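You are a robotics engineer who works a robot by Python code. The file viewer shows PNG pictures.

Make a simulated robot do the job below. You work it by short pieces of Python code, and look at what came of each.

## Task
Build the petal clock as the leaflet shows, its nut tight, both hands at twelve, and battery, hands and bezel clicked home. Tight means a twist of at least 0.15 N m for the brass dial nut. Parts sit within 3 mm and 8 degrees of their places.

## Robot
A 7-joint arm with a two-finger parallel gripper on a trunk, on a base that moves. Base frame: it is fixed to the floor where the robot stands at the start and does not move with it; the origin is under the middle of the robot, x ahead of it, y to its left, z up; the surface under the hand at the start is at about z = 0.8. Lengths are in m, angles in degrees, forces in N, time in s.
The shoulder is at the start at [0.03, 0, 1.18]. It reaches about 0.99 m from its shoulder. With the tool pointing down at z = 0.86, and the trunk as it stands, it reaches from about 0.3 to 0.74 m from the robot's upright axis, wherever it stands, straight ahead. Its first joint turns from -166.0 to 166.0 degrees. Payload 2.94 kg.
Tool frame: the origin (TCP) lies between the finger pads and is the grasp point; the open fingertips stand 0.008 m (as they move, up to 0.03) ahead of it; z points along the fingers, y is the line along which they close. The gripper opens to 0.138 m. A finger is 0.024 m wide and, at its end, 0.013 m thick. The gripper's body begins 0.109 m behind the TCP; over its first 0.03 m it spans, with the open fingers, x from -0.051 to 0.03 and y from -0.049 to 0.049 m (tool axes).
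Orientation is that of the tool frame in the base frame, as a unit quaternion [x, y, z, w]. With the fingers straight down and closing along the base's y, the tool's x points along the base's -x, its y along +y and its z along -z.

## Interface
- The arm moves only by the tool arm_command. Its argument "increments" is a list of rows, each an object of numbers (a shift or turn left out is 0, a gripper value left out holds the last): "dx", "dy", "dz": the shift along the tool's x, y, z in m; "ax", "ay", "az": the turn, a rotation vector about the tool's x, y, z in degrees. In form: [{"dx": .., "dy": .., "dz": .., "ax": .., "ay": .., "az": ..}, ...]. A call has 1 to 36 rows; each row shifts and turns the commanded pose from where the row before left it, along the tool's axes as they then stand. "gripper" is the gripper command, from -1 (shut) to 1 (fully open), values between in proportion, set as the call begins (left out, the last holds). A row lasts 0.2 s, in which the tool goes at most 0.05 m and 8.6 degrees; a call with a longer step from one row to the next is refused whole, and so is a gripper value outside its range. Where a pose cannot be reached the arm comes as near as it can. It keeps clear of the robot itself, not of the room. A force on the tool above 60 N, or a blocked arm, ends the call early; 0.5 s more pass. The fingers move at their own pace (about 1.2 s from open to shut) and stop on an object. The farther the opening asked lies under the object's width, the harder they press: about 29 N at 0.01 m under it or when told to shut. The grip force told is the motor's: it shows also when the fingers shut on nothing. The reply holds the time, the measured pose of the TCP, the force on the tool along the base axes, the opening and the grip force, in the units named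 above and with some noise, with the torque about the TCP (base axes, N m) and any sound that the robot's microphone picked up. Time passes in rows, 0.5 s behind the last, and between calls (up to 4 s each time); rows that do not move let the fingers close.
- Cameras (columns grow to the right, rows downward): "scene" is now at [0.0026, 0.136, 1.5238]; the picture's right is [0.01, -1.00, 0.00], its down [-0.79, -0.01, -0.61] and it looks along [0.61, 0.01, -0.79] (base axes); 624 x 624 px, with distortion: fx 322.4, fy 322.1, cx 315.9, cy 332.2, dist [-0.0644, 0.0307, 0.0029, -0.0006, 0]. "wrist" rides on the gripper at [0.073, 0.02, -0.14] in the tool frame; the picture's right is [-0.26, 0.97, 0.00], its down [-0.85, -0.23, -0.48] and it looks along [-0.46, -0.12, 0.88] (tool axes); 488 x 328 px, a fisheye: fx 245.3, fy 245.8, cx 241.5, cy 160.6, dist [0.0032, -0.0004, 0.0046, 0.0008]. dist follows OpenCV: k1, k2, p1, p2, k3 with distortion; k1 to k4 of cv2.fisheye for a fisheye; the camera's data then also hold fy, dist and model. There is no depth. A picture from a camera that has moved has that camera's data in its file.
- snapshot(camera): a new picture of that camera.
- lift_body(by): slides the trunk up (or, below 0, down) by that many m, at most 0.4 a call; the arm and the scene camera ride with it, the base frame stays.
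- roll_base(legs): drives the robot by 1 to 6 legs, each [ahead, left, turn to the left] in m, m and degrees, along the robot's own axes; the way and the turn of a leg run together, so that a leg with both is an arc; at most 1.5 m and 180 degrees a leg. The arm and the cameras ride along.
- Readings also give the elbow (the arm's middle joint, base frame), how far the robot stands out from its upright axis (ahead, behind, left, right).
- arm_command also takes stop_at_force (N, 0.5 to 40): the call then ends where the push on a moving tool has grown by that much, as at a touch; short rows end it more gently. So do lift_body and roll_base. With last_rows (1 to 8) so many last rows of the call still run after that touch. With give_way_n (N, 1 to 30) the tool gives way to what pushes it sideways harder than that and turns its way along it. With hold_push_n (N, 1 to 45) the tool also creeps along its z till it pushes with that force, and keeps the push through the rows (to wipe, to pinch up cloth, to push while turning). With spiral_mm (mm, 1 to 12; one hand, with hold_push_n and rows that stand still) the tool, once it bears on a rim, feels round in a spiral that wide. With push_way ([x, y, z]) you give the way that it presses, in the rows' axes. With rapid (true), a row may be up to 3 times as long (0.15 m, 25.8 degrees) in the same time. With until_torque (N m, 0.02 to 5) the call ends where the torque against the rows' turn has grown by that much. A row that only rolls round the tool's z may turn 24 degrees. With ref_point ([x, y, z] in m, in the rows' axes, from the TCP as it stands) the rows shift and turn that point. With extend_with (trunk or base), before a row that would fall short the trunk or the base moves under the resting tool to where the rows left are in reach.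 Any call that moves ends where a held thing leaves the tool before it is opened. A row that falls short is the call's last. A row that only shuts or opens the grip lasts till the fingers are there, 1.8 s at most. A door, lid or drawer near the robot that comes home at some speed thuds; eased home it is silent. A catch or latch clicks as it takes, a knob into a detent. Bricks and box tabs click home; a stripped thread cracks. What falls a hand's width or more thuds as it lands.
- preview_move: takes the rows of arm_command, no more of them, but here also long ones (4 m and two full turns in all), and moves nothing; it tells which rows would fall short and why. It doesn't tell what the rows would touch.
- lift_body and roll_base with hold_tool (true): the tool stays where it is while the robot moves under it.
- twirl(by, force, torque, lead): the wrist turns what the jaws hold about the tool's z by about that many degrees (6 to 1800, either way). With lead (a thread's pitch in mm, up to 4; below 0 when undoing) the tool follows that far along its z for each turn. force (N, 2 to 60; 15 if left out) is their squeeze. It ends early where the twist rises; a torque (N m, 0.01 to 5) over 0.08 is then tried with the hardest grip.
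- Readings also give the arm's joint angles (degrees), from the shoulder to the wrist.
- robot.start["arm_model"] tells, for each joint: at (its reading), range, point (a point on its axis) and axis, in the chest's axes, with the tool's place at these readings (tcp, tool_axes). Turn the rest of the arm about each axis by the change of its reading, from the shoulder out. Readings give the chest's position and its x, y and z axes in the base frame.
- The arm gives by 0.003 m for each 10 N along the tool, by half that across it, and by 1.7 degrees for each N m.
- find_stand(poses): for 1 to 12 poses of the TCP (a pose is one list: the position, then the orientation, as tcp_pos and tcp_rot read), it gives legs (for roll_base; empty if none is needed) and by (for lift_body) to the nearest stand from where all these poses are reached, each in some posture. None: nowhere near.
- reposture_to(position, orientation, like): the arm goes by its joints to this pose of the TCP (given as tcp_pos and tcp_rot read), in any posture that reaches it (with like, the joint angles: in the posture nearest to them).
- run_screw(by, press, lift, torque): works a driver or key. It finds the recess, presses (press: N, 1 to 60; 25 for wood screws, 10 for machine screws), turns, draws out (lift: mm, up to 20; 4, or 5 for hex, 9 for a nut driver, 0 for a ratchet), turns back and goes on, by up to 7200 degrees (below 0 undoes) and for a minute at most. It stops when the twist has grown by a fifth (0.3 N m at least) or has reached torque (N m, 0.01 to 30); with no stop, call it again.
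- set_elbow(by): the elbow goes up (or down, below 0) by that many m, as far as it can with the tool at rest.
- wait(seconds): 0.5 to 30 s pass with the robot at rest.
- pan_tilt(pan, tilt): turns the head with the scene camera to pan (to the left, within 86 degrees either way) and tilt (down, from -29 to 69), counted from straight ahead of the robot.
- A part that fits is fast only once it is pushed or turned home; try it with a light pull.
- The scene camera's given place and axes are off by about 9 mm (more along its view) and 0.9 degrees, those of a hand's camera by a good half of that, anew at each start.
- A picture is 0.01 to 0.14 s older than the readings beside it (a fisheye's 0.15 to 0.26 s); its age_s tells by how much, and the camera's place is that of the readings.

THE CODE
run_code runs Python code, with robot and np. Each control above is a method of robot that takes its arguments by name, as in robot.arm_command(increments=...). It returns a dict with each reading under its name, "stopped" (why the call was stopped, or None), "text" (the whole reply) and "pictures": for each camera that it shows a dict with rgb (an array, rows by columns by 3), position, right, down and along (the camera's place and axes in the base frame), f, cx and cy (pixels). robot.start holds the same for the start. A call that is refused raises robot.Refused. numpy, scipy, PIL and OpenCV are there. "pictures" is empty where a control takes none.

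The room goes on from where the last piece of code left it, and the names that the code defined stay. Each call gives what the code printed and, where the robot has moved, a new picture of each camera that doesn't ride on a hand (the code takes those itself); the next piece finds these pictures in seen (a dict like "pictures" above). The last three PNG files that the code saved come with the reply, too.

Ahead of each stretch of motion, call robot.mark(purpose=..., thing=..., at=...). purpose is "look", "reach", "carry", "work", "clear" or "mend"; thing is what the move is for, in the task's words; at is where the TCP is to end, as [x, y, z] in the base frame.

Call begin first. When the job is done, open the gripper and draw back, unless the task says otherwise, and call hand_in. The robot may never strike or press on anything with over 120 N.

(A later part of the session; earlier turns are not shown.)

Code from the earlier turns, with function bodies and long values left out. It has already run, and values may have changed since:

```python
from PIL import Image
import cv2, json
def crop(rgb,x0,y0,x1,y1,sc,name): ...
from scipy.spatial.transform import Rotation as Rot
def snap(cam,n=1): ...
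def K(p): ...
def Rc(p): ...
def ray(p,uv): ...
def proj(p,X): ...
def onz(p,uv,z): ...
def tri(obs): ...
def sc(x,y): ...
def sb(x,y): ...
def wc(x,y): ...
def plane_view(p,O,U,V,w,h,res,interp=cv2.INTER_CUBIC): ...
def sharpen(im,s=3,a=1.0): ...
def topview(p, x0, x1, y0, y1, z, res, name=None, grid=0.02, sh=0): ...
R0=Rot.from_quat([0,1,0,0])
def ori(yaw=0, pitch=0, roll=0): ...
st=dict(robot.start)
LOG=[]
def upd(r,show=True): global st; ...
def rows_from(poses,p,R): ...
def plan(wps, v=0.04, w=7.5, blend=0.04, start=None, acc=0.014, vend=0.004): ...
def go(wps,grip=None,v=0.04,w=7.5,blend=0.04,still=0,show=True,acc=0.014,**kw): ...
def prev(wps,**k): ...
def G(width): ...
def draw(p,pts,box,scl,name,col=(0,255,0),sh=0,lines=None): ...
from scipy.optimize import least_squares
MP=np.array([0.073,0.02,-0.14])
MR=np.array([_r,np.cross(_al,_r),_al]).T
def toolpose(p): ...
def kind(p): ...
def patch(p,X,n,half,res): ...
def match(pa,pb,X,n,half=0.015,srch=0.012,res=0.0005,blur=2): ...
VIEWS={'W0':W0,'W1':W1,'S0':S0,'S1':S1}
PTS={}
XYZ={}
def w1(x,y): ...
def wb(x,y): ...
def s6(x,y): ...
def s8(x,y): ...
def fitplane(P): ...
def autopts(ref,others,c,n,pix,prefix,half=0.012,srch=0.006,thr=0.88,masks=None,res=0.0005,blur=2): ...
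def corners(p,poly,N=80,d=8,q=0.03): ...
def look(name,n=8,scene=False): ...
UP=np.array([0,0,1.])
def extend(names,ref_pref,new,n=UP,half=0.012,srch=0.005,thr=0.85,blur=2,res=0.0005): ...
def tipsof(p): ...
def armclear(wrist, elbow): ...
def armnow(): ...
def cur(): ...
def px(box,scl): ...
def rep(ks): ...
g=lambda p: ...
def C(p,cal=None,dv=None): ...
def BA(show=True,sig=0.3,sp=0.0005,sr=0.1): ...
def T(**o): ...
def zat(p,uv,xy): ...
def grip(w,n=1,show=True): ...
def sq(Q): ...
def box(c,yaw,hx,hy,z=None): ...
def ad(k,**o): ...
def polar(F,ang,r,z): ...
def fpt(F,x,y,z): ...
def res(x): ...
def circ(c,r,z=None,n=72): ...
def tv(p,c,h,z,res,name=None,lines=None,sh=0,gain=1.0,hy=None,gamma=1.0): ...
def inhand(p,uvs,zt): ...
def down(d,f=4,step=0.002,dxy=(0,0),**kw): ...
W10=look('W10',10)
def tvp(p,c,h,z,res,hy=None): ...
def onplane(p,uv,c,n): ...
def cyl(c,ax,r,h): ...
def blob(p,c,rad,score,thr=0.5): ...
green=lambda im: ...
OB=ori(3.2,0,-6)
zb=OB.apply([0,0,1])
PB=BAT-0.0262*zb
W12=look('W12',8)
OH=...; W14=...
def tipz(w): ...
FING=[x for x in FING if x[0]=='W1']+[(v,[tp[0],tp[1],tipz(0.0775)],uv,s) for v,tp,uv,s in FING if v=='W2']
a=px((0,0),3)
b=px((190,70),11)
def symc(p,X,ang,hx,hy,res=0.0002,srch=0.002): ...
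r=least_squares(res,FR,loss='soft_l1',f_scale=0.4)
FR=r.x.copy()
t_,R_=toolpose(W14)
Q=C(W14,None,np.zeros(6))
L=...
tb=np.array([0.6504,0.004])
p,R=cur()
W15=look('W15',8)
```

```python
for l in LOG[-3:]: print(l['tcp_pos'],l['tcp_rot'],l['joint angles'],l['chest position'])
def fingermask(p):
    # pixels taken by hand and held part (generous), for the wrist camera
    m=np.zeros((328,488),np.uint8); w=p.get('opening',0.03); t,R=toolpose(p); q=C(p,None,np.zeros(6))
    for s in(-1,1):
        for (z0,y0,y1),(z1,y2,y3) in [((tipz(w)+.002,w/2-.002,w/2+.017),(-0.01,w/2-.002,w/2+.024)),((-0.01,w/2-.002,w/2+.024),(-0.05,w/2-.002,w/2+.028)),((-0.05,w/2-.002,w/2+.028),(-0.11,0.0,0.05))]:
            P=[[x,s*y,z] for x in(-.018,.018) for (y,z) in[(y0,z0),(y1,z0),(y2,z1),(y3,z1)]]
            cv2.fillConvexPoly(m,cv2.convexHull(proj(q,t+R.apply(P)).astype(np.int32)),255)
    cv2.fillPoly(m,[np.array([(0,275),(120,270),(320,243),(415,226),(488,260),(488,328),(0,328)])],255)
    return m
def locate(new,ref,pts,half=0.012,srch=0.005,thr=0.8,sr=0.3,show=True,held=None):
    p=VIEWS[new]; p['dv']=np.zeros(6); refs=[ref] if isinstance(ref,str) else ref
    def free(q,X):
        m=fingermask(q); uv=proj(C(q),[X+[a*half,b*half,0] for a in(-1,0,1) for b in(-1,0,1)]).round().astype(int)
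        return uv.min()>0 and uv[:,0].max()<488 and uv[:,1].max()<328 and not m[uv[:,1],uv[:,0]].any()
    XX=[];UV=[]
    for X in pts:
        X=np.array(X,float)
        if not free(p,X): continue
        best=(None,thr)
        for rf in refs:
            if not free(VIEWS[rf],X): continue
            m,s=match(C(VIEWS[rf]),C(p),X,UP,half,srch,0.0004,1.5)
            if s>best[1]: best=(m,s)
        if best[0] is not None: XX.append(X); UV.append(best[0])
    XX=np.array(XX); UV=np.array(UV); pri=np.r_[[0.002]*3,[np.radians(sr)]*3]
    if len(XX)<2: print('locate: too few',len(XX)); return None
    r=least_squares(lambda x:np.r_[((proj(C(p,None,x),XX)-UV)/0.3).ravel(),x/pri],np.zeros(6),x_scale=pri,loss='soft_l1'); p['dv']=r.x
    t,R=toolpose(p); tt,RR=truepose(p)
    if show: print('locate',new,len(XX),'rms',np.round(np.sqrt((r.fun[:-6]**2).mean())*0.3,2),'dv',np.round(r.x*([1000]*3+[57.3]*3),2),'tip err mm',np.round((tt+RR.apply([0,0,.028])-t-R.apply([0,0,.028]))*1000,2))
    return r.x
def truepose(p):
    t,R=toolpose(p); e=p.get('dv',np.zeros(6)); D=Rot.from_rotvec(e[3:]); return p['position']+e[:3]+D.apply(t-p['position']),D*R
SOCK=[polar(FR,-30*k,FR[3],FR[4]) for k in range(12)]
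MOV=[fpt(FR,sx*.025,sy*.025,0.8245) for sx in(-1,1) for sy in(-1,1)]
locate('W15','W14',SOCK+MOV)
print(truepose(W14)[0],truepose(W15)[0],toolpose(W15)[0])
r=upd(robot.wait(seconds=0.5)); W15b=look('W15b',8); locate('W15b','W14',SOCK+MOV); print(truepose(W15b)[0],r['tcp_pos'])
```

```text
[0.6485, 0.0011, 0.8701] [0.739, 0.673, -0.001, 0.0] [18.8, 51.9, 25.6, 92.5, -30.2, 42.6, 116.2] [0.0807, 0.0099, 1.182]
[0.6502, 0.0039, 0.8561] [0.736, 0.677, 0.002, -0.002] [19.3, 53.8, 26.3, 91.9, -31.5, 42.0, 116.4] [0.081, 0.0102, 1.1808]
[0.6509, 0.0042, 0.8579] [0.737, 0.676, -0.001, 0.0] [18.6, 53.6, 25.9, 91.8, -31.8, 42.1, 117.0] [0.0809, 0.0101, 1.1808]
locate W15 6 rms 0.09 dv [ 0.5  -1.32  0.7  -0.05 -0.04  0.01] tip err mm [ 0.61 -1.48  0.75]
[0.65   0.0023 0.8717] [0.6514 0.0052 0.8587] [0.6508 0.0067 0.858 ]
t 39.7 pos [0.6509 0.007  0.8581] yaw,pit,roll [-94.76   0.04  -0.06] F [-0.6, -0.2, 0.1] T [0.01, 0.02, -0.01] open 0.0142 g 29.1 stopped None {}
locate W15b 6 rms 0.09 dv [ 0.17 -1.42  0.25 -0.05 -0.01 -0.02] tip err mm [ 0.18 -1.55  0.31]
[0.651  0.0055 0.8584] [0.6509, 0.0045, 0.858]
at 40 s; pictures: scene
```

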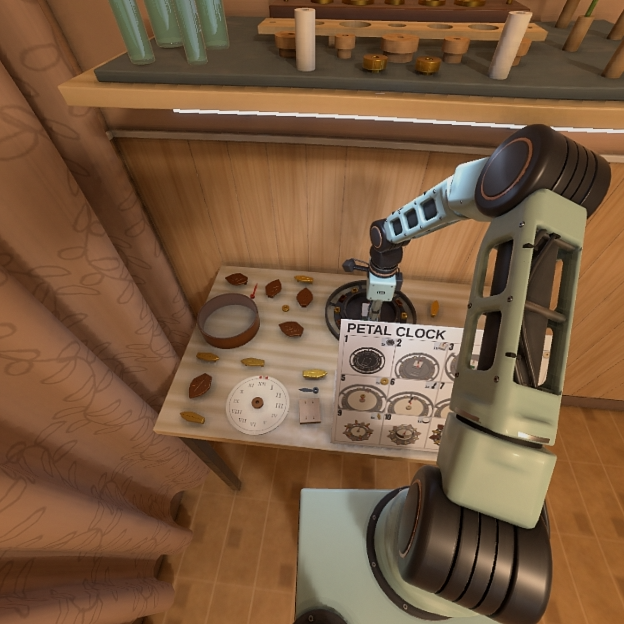

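```python
EST={}
def setest(p,R,sp=0.0003,sr=0.1): EST.update(p=np.array(p,float),R=R,vp=sp**2,vr=sr**2)
def fuse(p,R,sp,sr):
    k=EST['vp']/(EST['vp']+sp**2); EST['p']=EST['p']+k*(np.array(p)-EST['p']); EST['vp']*=1-k
    k=EST['vr']/(EST['vr']+sr**2); EST['R']=Rot.from_rotvec(k*(R*EST['R'].inv()).as_rotvec())*EST['R']; EST['vr']*=1-k
def cur(): return EST['p'].copy(),EST['R']
def readings(r):
    a,A=toolpose(robot.snapshot(camera='wrist')['pictures']['wrist']); b,B=np.array(r['tcp_pos']),Rot.from_quat(r['tcp_rot'])
    return (a+b)/2,Rot.concatenate([A,B]).mean()
def eul(R): return np.round((R*R0.inv()).as_euler('ZYX',degrees=True)*[1,-1,1],2)
KEYS=set(robot.start)|{"joints allow a turn about the tool's z of",'mean force'}
def upd(r,show=True,rows=None,free=True):
    global st
    st=r; LOG.append({k:v for k,v in r.items() if k!='pictures'}); m,M=readings(r); inn=None
    if rows is not None and not r['stopped'] and free:
        p,R=cur(); dist=0; ang=0
        for w in rows:
            d=np.array([w.get(k,0) for k in('dx','dy','dz')]); a=np.array([w.get(k,0) for k in('ax','ay','az')],float)
            p=p+R.apply(d); R=R*Rot.from_rotvec(a,degrees=True); dist+=np.linalg.norm(d); ang+=np.linalg.norm(a)
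        inn=np.round((m-p)*1000,1)
        if np.linalg.norm(m-p)>0.004: setest(m,M,0.0006,0.14)
        elif dist+ang>0:
            EST['p'],EST['R']=p,R; EST['vp']+=min(0.00015+0.005*dist+1e-5*ang,0.0007)**2; EST['vr']+=min(0.06+dist+0.1*ang,0.25)**2; fuse(m,M,0.0006,0.14)
    else: setest(m,M,0.0006,0.14)
    if show:
        print('t',r['t'],'est',EST['p'],eul(EST['R']),'inn',inn,'F',r.get('mean force',r['ft_force']),'T',r['torque'],'open',r['opening'],'g',r['gripper_force'],'|',(r['stopped'] or '')[:60],{k:v for k,v in r.items() if k not in KEYS and k not in('pictures','text')} or '')
    return r
def cmd(rows,show=True,**kw):
    free=not any(k in kw for k in('hold_push_n','give_way_n','spiral_mm','ref_point'))
    return upd(robot.arm_command(increments=rows,**kw),show,rows,free)
def go(wps,grip=None,v=0.04,w=7.5,blend=0.04,still=0,show=True,acc=0.014,**kw):
    p,R=cur(); rows=rows_from(plan(wps,v,w,blend,acc=acc),p,R)+[dict(dx=0)]*still
    if grip is not None: kw['gripper']=float(grip)
    while rows:
        r=cmd(rows[:36],show,**kw); rows=rows[36:]
        if r['stopped']: break
    return r
def grip(w,n=1,show=True): return cmd([dict(dx=0)]*n,show,gripper=G(w))
def shiftrows(v,step):
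    n=max(1,int(np.ceil(np.linalg.norm(v)/step-1e-6))); v=cur()[1].inv().apply(np.array(v,float))/n
    return [dict(dx=float(v[0]),dy=float(v[1]),dz=float(v[2]))]*n
def down(d,f=4,step=0.002,pre=None,**kw):
    rows=(shiftrows(pre,step) if pre is not None else [])+shiftrows([0,0,-d],step)
    return cmd(rows,stop_at_force=f,**kw)
def look(name,n=8,scene=False):
    p=snap('wrist',n); p['opening']=st['opening']; t,R=cur()
    p['position']=t+R.apply(MP); p['right'],p['down'],p['along']=(R.as_matrix()@MR).T
    VIEWS[name]=p
    if scene: VIEWS['S'+name]=snap('scene',n)
    return p
def adopt(p): t,R=truepose(p); setest(t,R,0.00025,0.08)
adopt(W15b)
r=down(0.016,6,step=0.0015,pre=[-0.0004,-0.0011,-0.0005]); print(r['text'])
W16=look('W16',8); locate('W16','W14',SOCK+MOV); print(truepose(W16)[0])
draw(C(W16),None,(190,70,300,180),11,'b.png',sh=0.4);
```

```text
t 42.1 est [0.6508 0.0046 0.8484] [-94.86   0.03  -0.05] inn None F [0.4, 0.8, 0.1] T [0.02, -0.04, -0.01] open 0.0142 g 29.3 | stopped in row 10: the force on the tool changed by as much  {'stopped in row 10': "the force on the tool changed by as much as was asked; the commanded pose now lies on the row's line, as far along as the tool got"}
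t: 42.1
tcp_pos: [0.6509, 0.0036, 0.848]
tcp_rot: [0.737, 0.676, -0.001, 0.0]
ft_force: [0.4, 0.8, 0.1]
torque: [0.02, -0.04, -0.01]
opening: 0.0142
gripper_force: 29.3
joint angles: [18.3, 54.6, 25.2, 91.5, -31.9, 41.3, 116.9]
elbow: [0.4095, -0.0749, 1.3633]
joints allow a turn about the tool's z of: [120.0, -310.0]
trunk travel left (down, up): [-0.402, 0.052]
robot x, y, heading: [0.08, 0.0131, -0.2]
stands out: [0.622, 0.283, 0.283, 0.283]
chest position: [0.0809, 0.0102, 1.1808]
chest axes: [[1.0, 0.0, 0.0], [0.0, 1.0, 0.0], [0.0, 0.0, 1.0]]
head pan, tilt: [0.7, 52.3]
stopped in row 10: the force on the tool changed by as much as was asked; the commanded pose now lies on the row's line, as far along as the tool got
locate W16 6 rms 0.1 dv [ 0.48 -0.32  0.97  0.03  0.04  0.07] tip err mm [ 0.46 -0.26  0.95]
[0.6513 0.0043 0.8494]
at 42 s; pictures: scene, b.png
```

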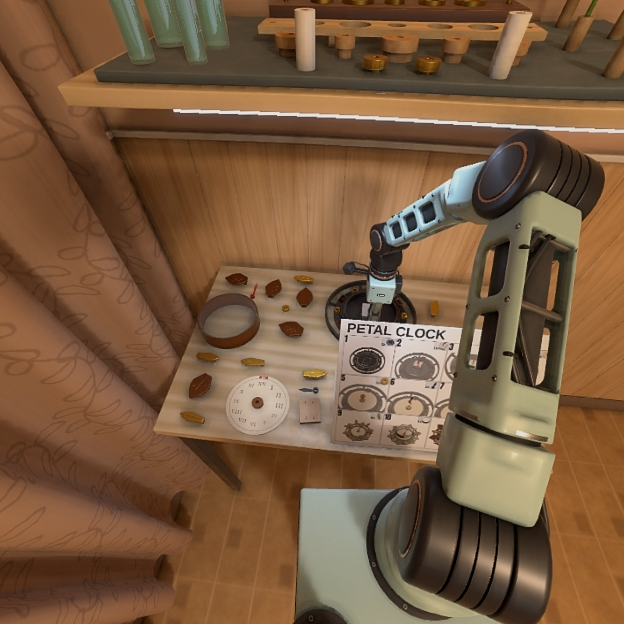

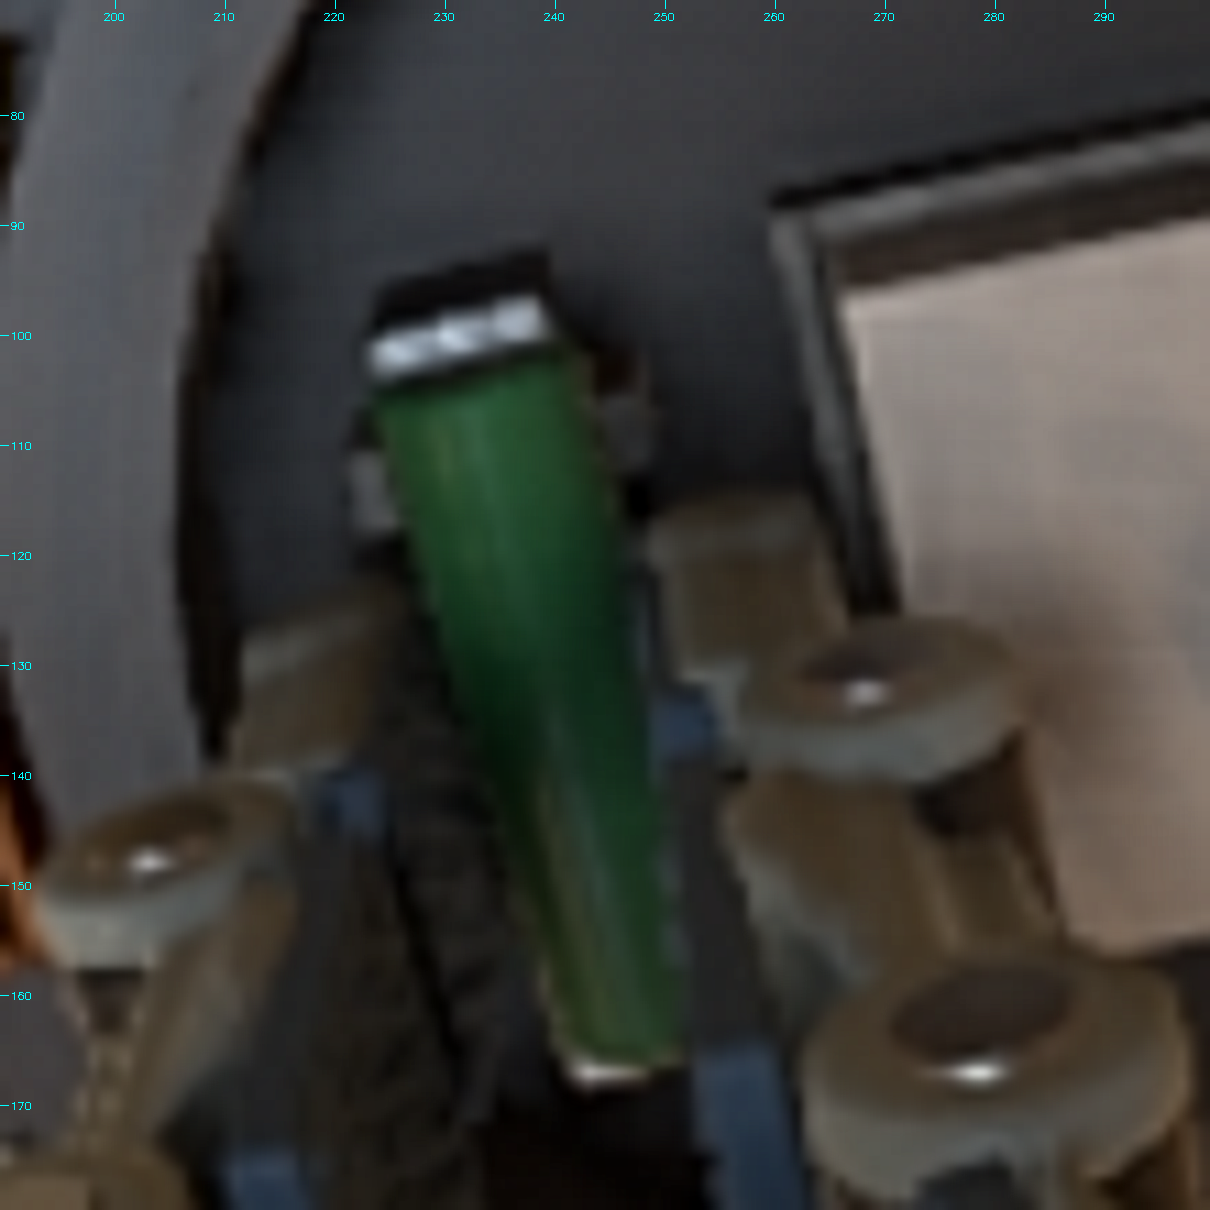

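```python
adopt(W16)
robot.mark(purpose='work',thing='battery',at=[0.6507,0.0043,0.843])
r=down(0.011,22,step=0.001,pre=[-0.0005,0,0]); print(r['text'])
W17=look('W17',8); locate('W17','W14',SOCK+MOV); print(truepose(W17)[0])
draw(C(W17),None,(190,70,300,180),11,'b.png',sh=0.4);
```

```text
t 44.9 est [0.6505 0.0048 0.8445] [-94.9    0.09   0.25] inn [-0.3  0.5  6.2] F [-0.3, -1.1, 14.1] T [-0.03, 0.01, 0.0] open 0.0142 g 28.5 |  {'heard': 'snap'}
t: 44.9
tcp_pos: [0.6507, 0.0038, 0.8444]
tcp_rot: [0.737, 0.676, 0.001, 0.003]
ft_force: [-0.3, -1.1, 14.1]
torque: [-0.03, 0.01, 0.0]
opening: 0.0142
gripper_force: 28.5
joint angles: [17.9, 55.1, 24.7, 91.5, -32.0, 40.5, 117.2]
elbow: [0.4111, -0.0718, 1.363]
joints allow a turn about the tool's z of: [120.0, -310.0]
trunk travel left (down, up): [-0.402, 0.052]
robot x, y, heading: [0.0799, 0.0131, -0.2]
stands out: [0.621, 0.283, 0.283, 0.283]
chest position: [0.0795, 0.0102, 1.1812]
chest axes: [[1.0, -0.0001, 0.0015], [0.0001, 1.0, 0.0002], [-0.0015, -0.0002, 1.0]]
head pan, tilt: [0.7, 52.3]
heard: snap
locate W17 6 rms 0.14 dv [ 0.84 -0.36  0.35 -0.    0.19  0.1 ] tip err mm [ 0.4  -0.41  0.44]
[0.651  0.0044 0.845 ]
at 45 s; pictures: scene, b.png
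```

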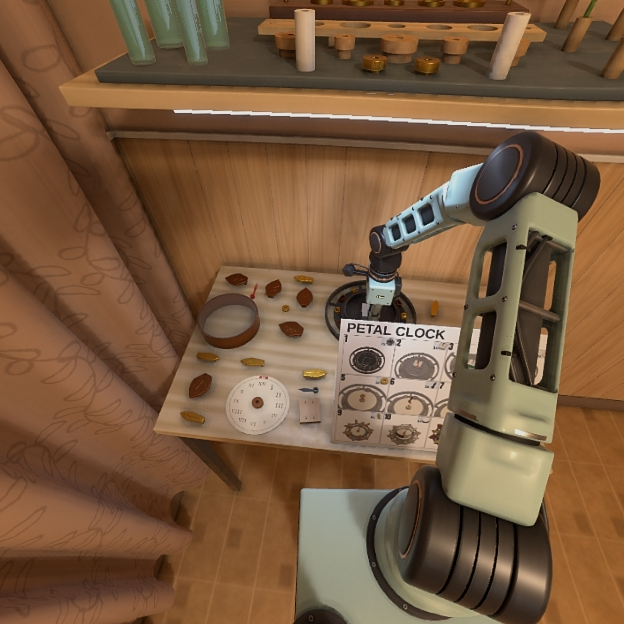

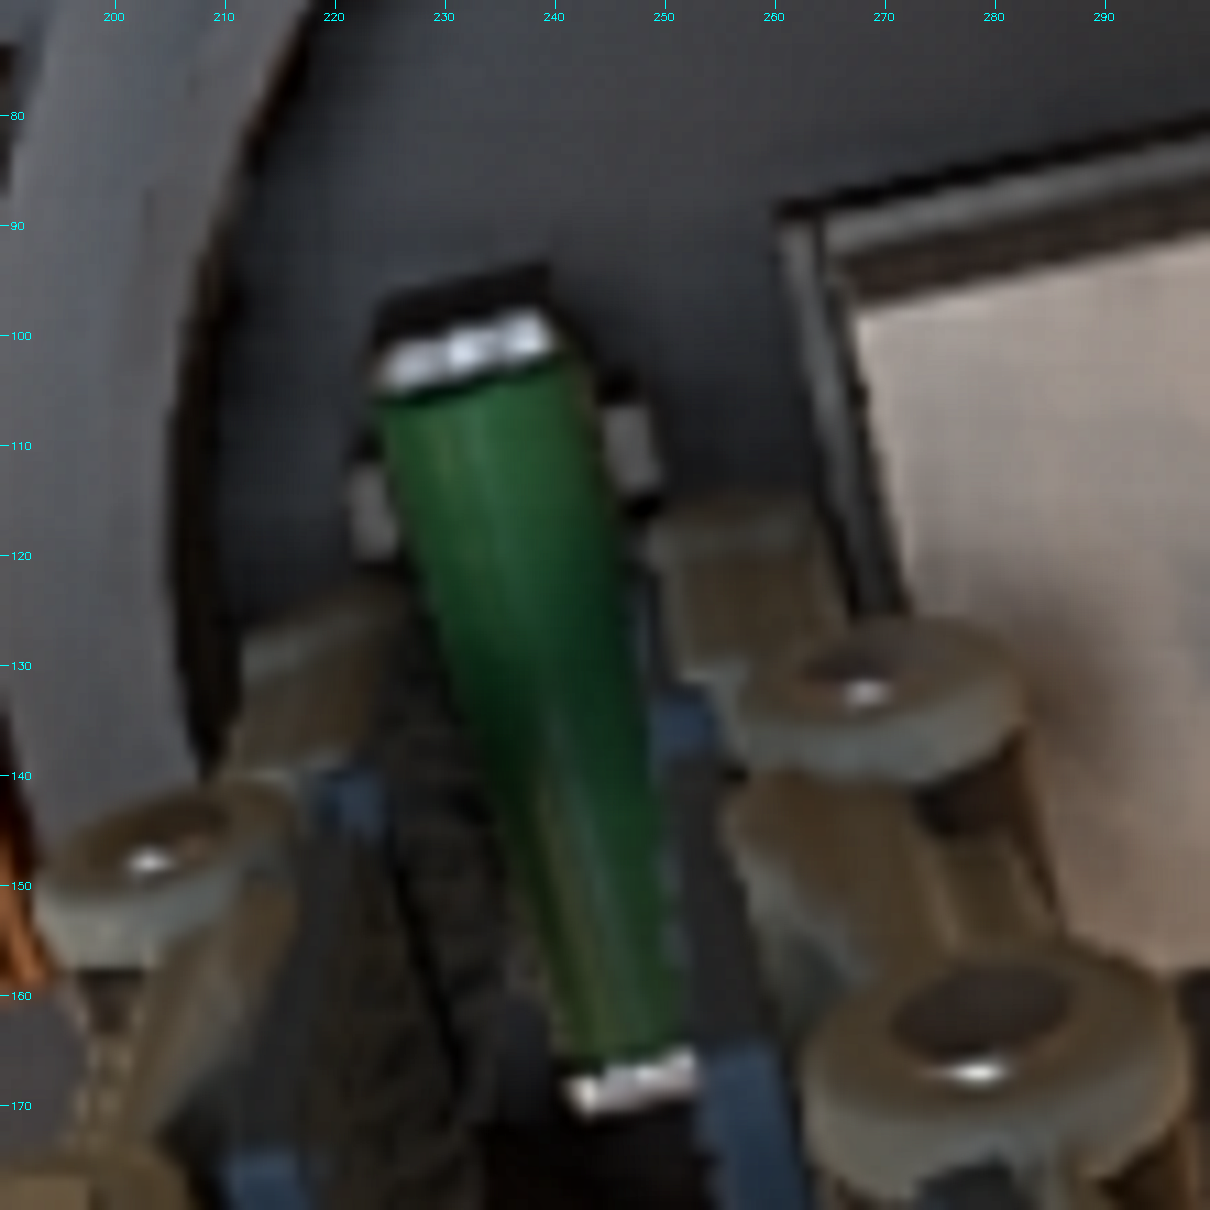

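```python
r=cmd(shiftrows([0,0,0.0076],0.002)+[dict(dx=0)]*3)
W18=look('W18',8); locate('W18','W14',SOCK+MOV); print(truepose(W18)[0])
```

```text
t 46.3 est [0.6507 0.0044 0.8452] [-94.9    0.14   0.05] inn [ 0.3 -0.4 -7. ] F [1.92, -2.36, -2.69] T [-0.02, -0.07, -0.04] open 0.0142 g 28.9 |  
locate W18 6 rms 0.14 dv [0.34 0.03 0.07 0.03 0.08 0.08] tip err mm [0.19 0.07 0.07]
[0.651  0.0044 0.8452]
at 46 s; pictures: scene
```

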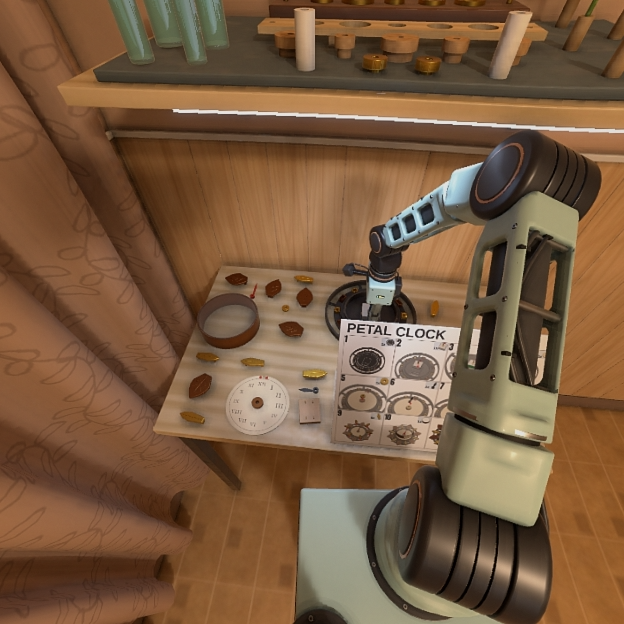

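```python
robot.mark(purpose='clear',thing='battery',at=[0.651,0.005,0.90])
grip(0.0178)
p,R=cur(); go([([p[0],p[1],0.875],None)],v=0.02,still=1)
W19=look('W19',8); locate('W19','W14',SOCK+MOV); adopt(W19)
draw(C(W19),None,(190,70,340,180),9,'a.png',sh=0.4);
DC=np.array([0.4155,0.297,0.8012])
Image.fromarray(np.hstack([tv(VIEWS[v],DC,0.022,0.808,0.0001,sh=8) for v in ['W11','W12','W2']])).save('b.png')
tv(W12,DC,0.085,0.8012,0.00015,'c.png',lines=[circ(DC,0.076)]);
```

```text
t 47.0 est [0.6507 0.0044 0.8452] [-94.9    0.14   0.05] inn [-0.3  0.2  0.5] F [0.85, -0.94, -0.89] T [-0.01, 0.01, 0.01] open 0.0181 g 0.0 |  
t 48.0 est [0.6507 0.0044 0.8752] [-94.9    0.14   0.05] inn [-0.1 -0.   0.4] F [-0.3, -0.3, 0.5] T [0.01, -0.01, 0.01] open 0.0181 g 0.0 |  
locate W19 6 rms 0.03 dv [ 0.16  0.69  0.06  0.06 -0.07 -0.01] tip err mm [ 0.34  0.86 -0.04]
at 48 s; pictures: scene, a.png, b.png, c.png
```

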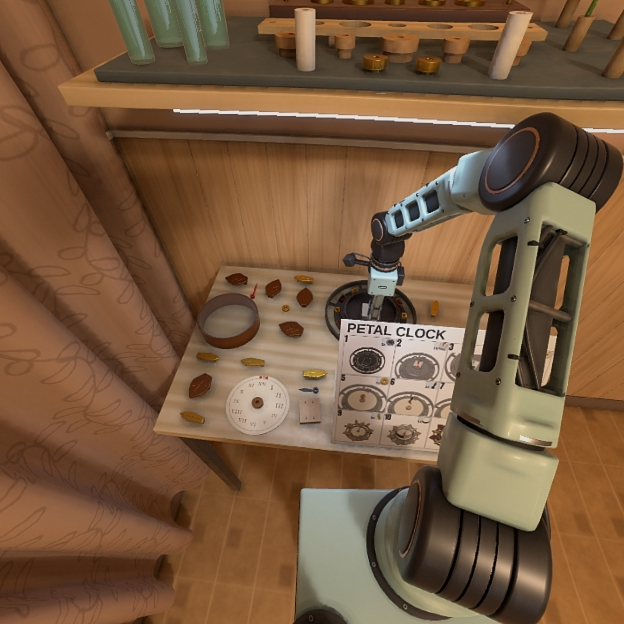

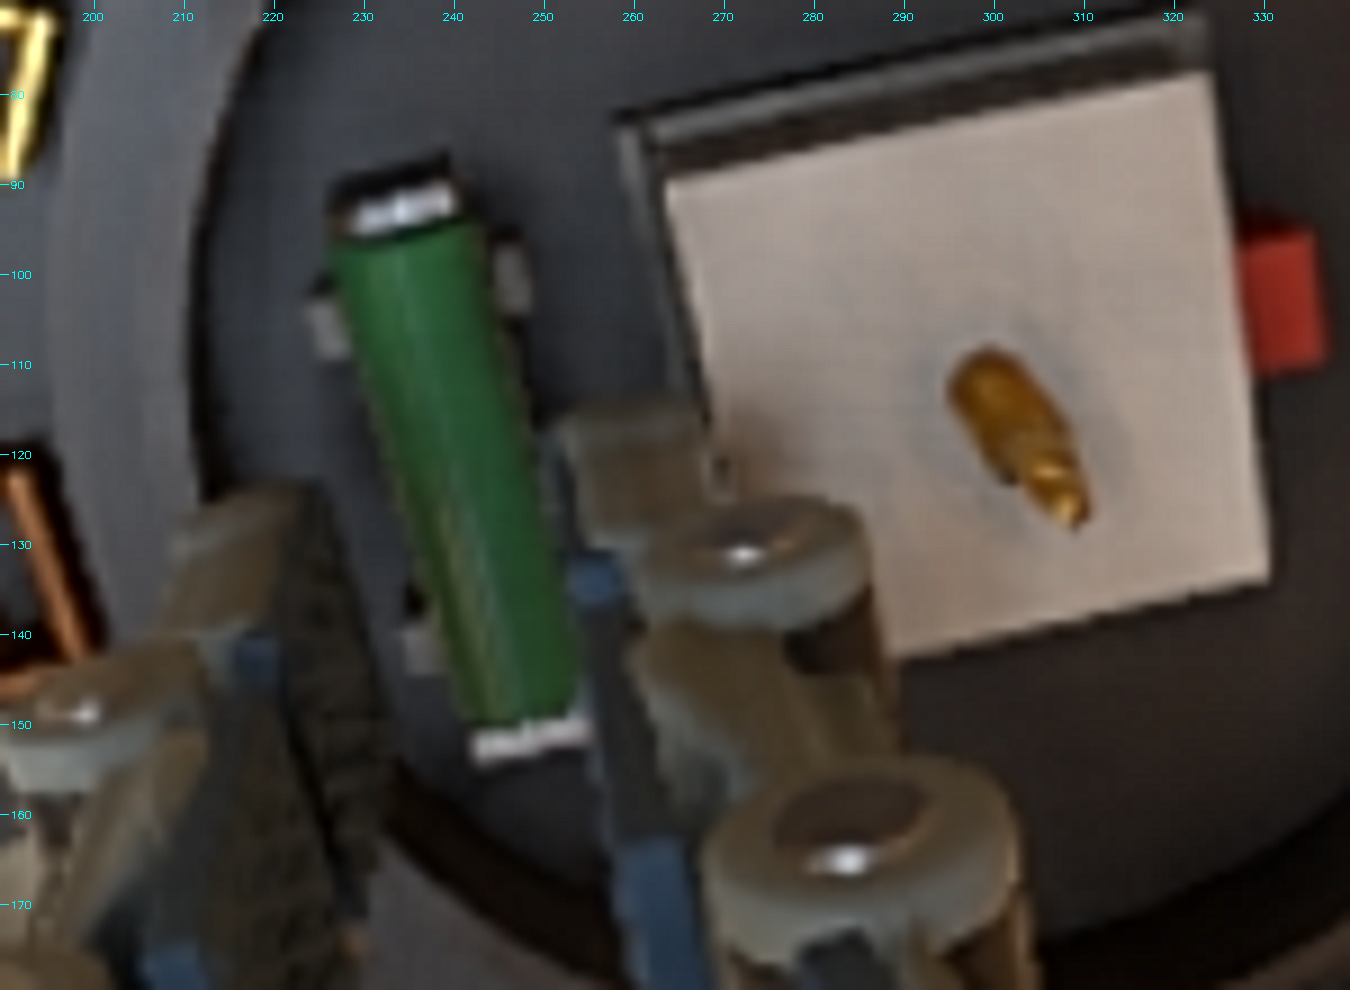

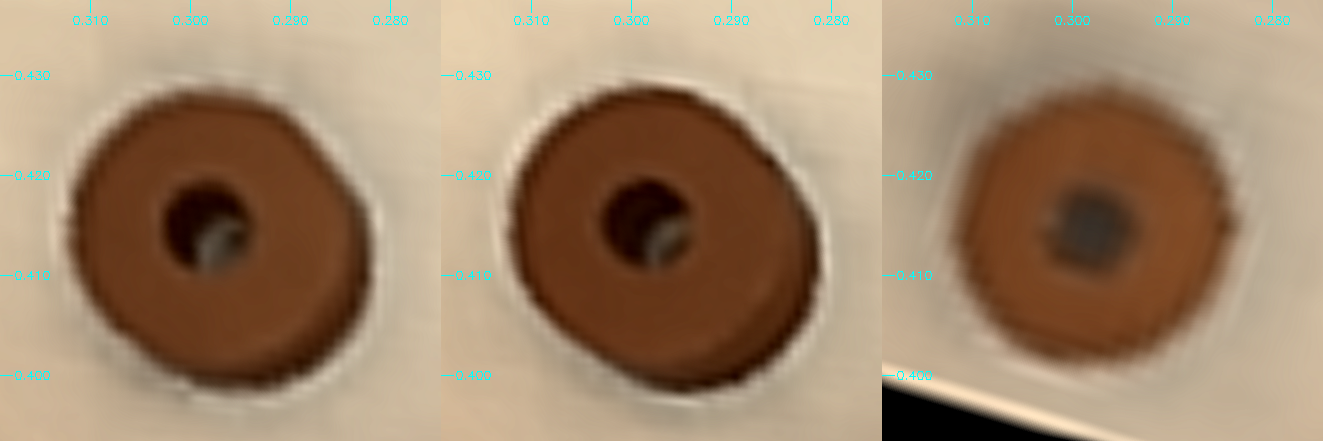

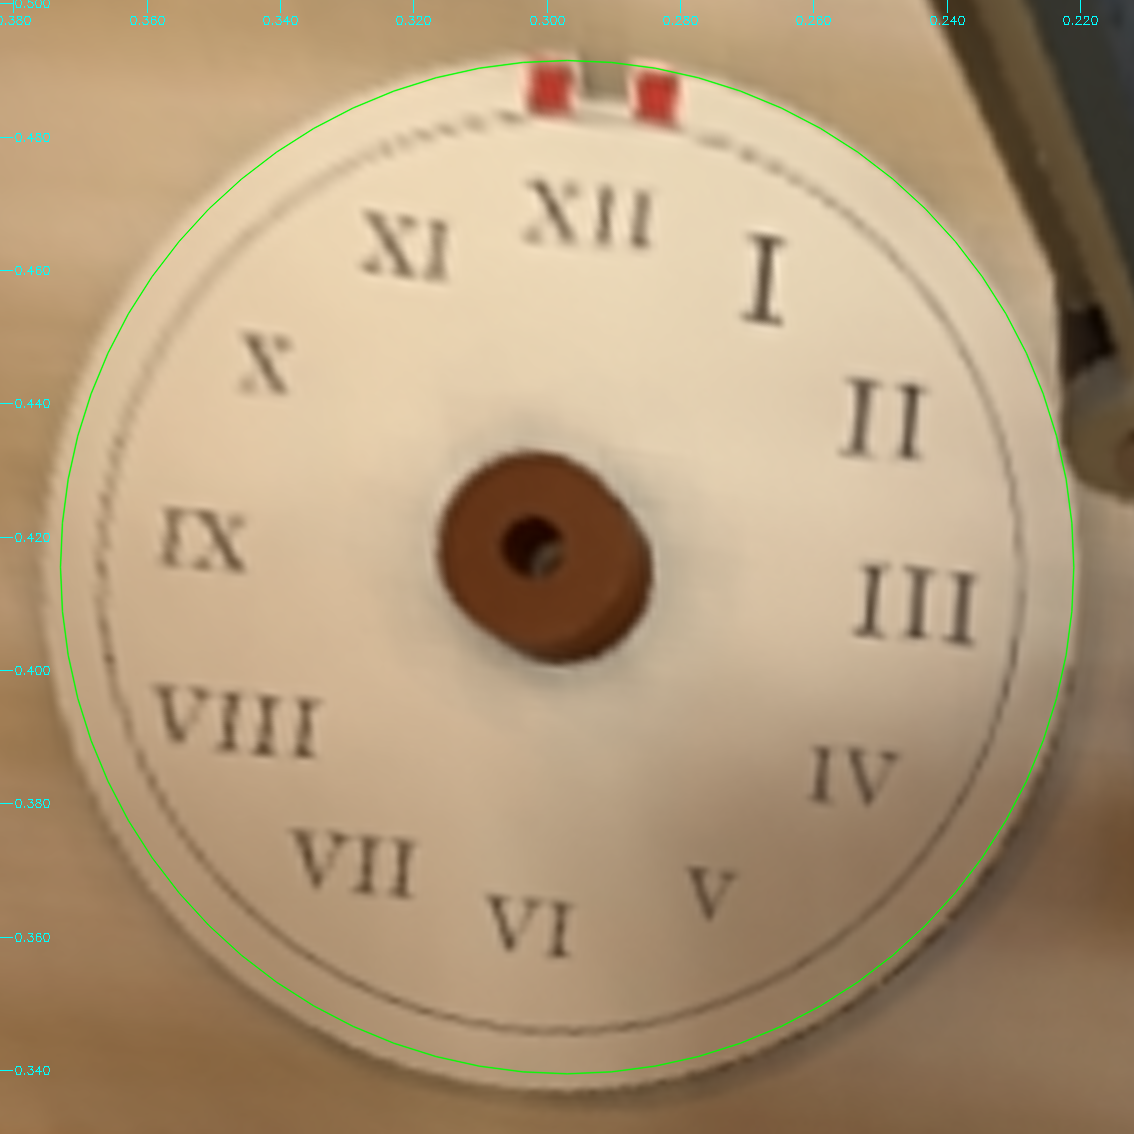

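```python
DC=np.array([0.4147,0.2981,0.8012]); OD=ori(-5)
robot.mark(purpose='reach',thing='dial',at=[0.4147,0.2981,0.832])
go([([0.635,0.04,0.905],ori(-85)),([0.55,0.23,0.905],ori(-35)),([0.42,0.296,0.89],OD),([*DC[:2],0.856],OD)],grip=G(0.04),blend=0.05,still=2); armnow()
W20=look('W20',10)
draw(C(W20),tipsof(W20),(0,0,488,328),3,'a.png');
tv(W20,DC,0.085,0.8012,0.00015,'c.png',lines=[circ(DC,0.0775),circ(DC,0.0135,0.8085),circ(DC,0.0045,0.8085),[DC,polar([*DC[:2],-5.07],0,0.08,0.8012)]]);
def shaftlines(c,prof):
    return [circ(c,r,z,24) for r,z in prof]
PROF=[(0.004,0.8245),(0.004,0.8445),(0.00275,0.852),(0.00175,0.859)]
A=draw(C(W19),None,(285,100,320,135),18,None,lines=shaftlines(FR,PROF)); B=draw(C(W10),None,(222,130,257,165),18,None,lines=shaftlines(FR,PROF)); Image.fromarray(np.hstack([A,B])).save('b.png')
```

```text
t 51.7 est [0.4153 0.2975 0.8558] [-5.02 -0.17 -0.15] inn [ 1.  -1.  -0.4] F [0.17, 0.04, -0.47] T [0.01, -0.02, -0.02] open 0.04 g 0.0 |  
elbow [0.3888 0.0781 1.401 ] swivel 29.5 clear shelf,leaflet (np.float64(0.117), np.float64(0.19)) q [-9.5, 48.4, 40.5, 118.1, -56.4, 35.6, 95.1]
at 52 s; pictures: scene, a.png, c.png, b.png
```

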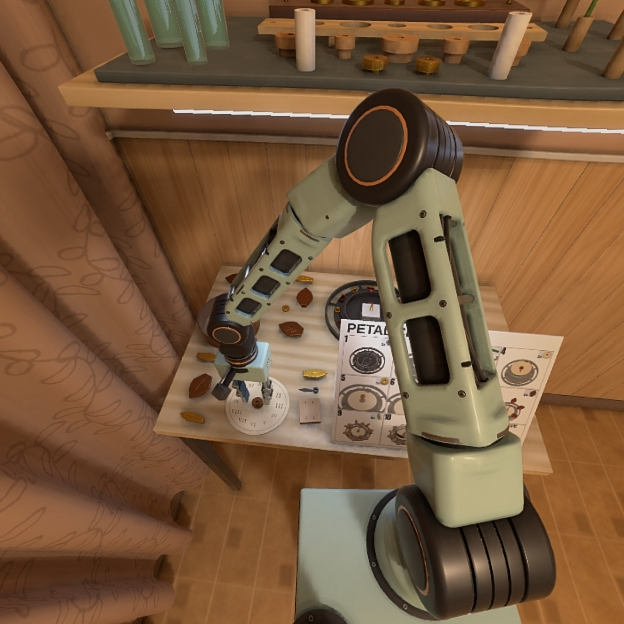

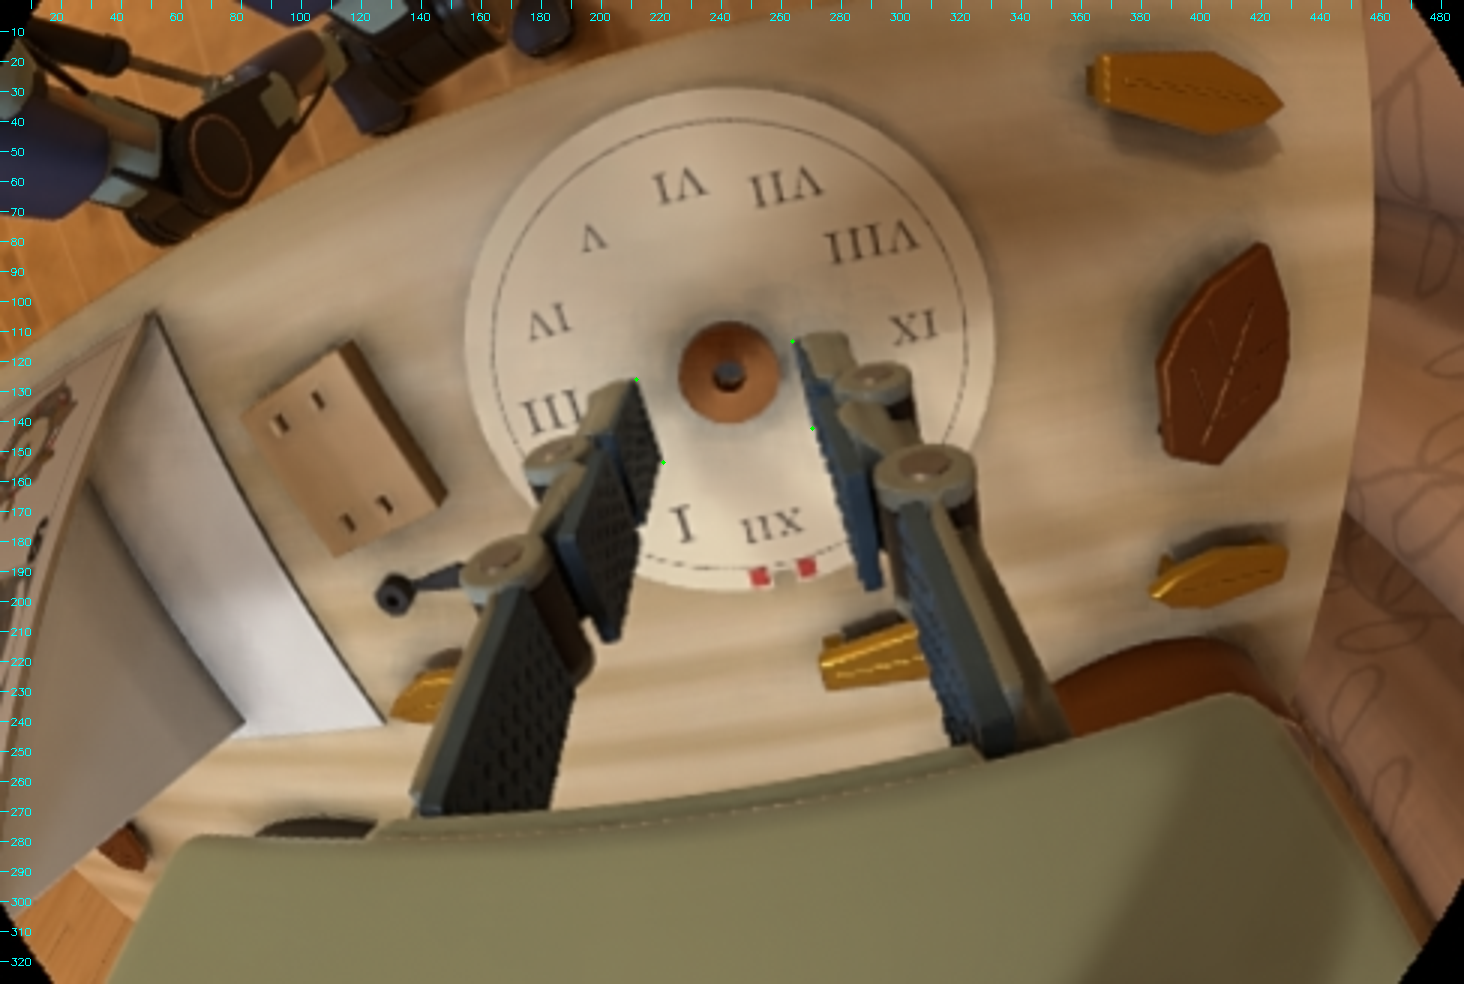

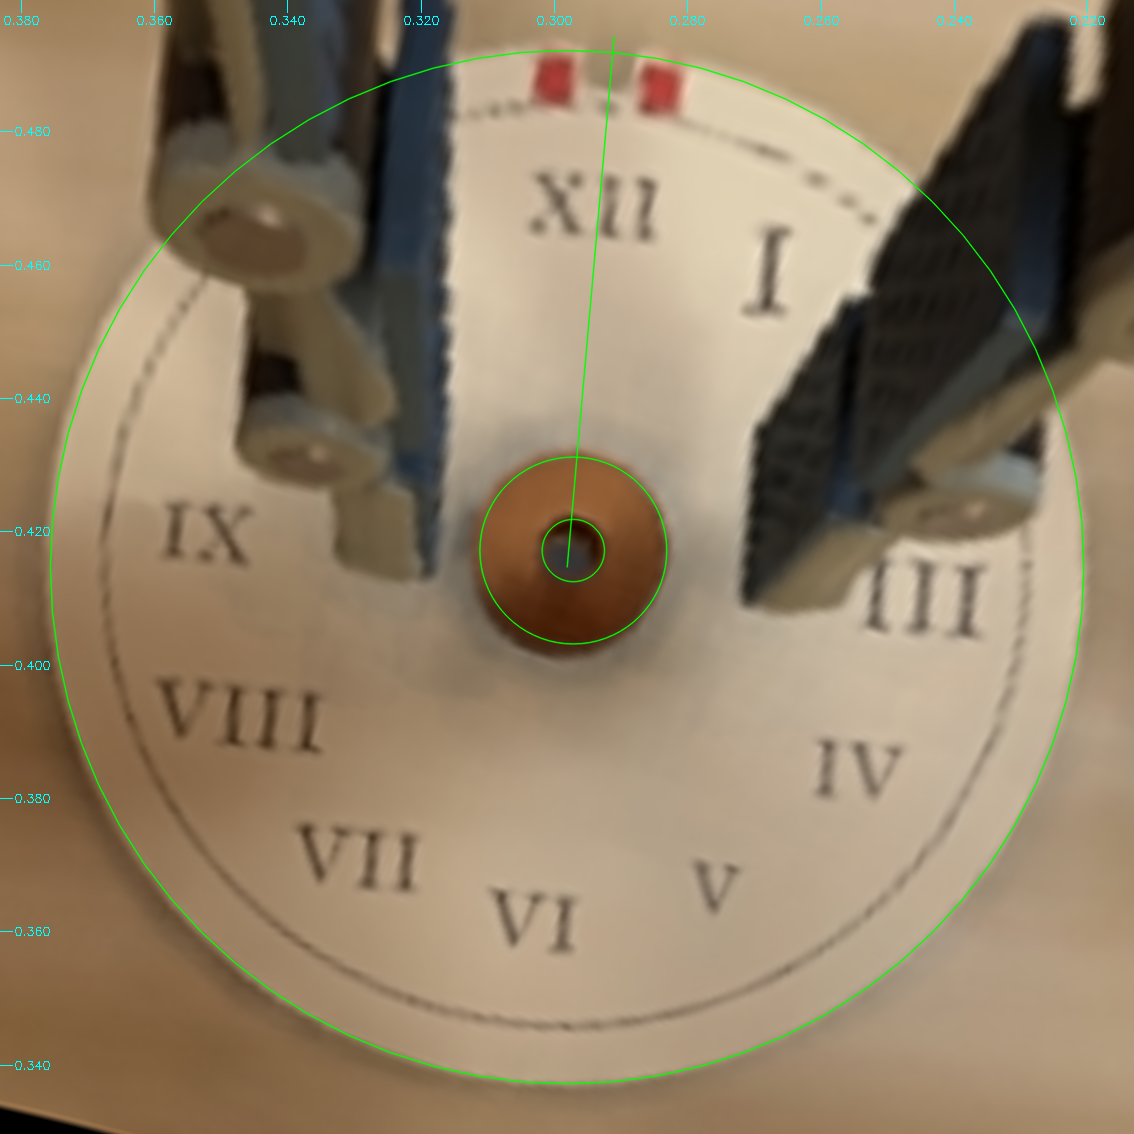

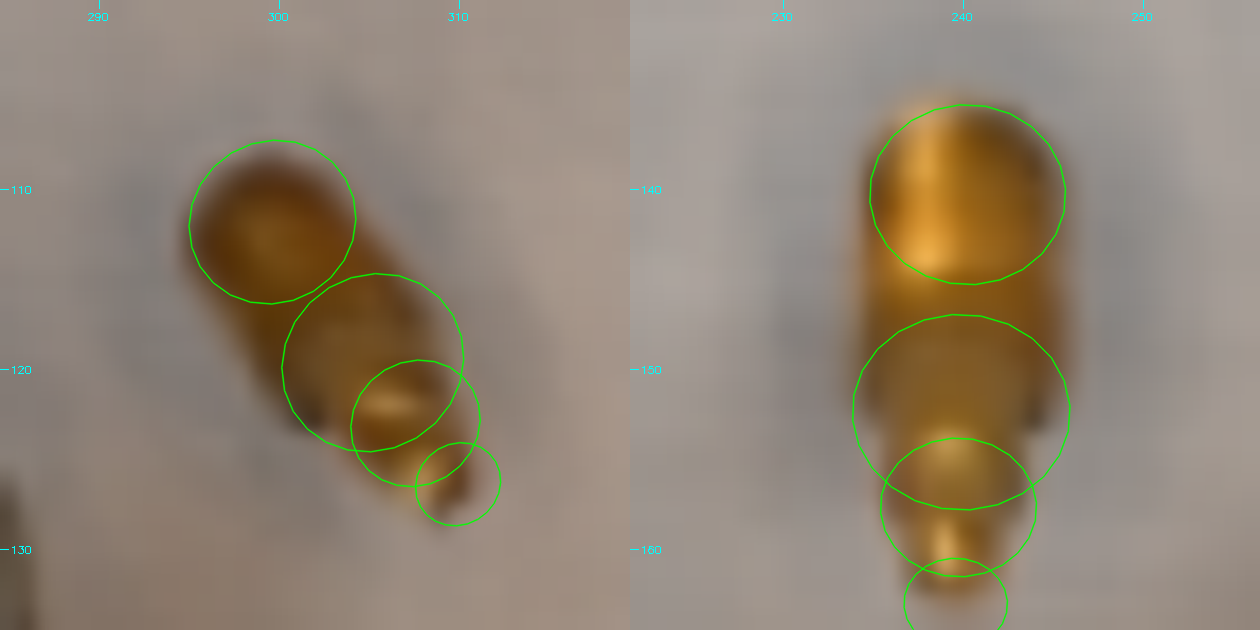

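```python
p,R=cur()
rows=rows_from(plan([([0.4148,0.2984,0.846],ori(-4.8)),([0.4148,0.2984,0.837],None)],v=0.005,acc=0.01),p,R)+[dict(dz=0.0015)]*7+[dict(dz=-0.001)]
r=cmd(rows,stop_at_force=2.5,last_rows=1); print(r['text'])
W21=look('W21',10)
tv(W21,DC,0.085,0.8012,0.00015,'c.png',lines=[circ(DC,0.0775),circ(DC,0.014,0.8085),circ(DC,0.0045,0.8085)]);
```

```text
t 54.5 est [0.4139 0.2977 0.8344] [-5.03 -0.22 -0.08] inn [-0.9 -0.7  6.9] F [0.3, 0.0, 0.5] T [0.02, 0.01, -0.01] open 0.04 g 0.1 |  {'a touch in row 9; it went on from row 12': ''}
t: 54.5
tcp_pos: [0.4137, 0.298, 0.8346]
tcp_rot: [0.044, 0.999, -0.001, -0.002]
ft_force: [0.3, 0.0, 0.5]
torque: [0.02, 0.01, -0.01]
opening: 0.04
gripper_force: 0.1
joint angles: [-12.0, 50.5, 37.4, 117.6, -58.9, 33.2, 97.3]
elbow: [0.3971, 0.0908, 1.3899]
joints allow a turn about the tool's z of: [180.0, -280.0]
a touch in row 9; it went on from row 12
trunk travel left (down, up): [-0.402, 0.052]
robot x, y, heading: [0.0799, 0.0131, -0.2]
stands out: [0.4, 0.283, 0.338, 0.283]
chest position: [0.0794, 0.0096, 1.1809]
chest axes: [[1.0, 0.0, 0.0001], [0.0, 1.0, 0.0001], [-0.0001, -0.0001, 1.0]]
head pan, tilt: [0.7, 52.3]
at 55 s; pictures: scene, c.png
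```

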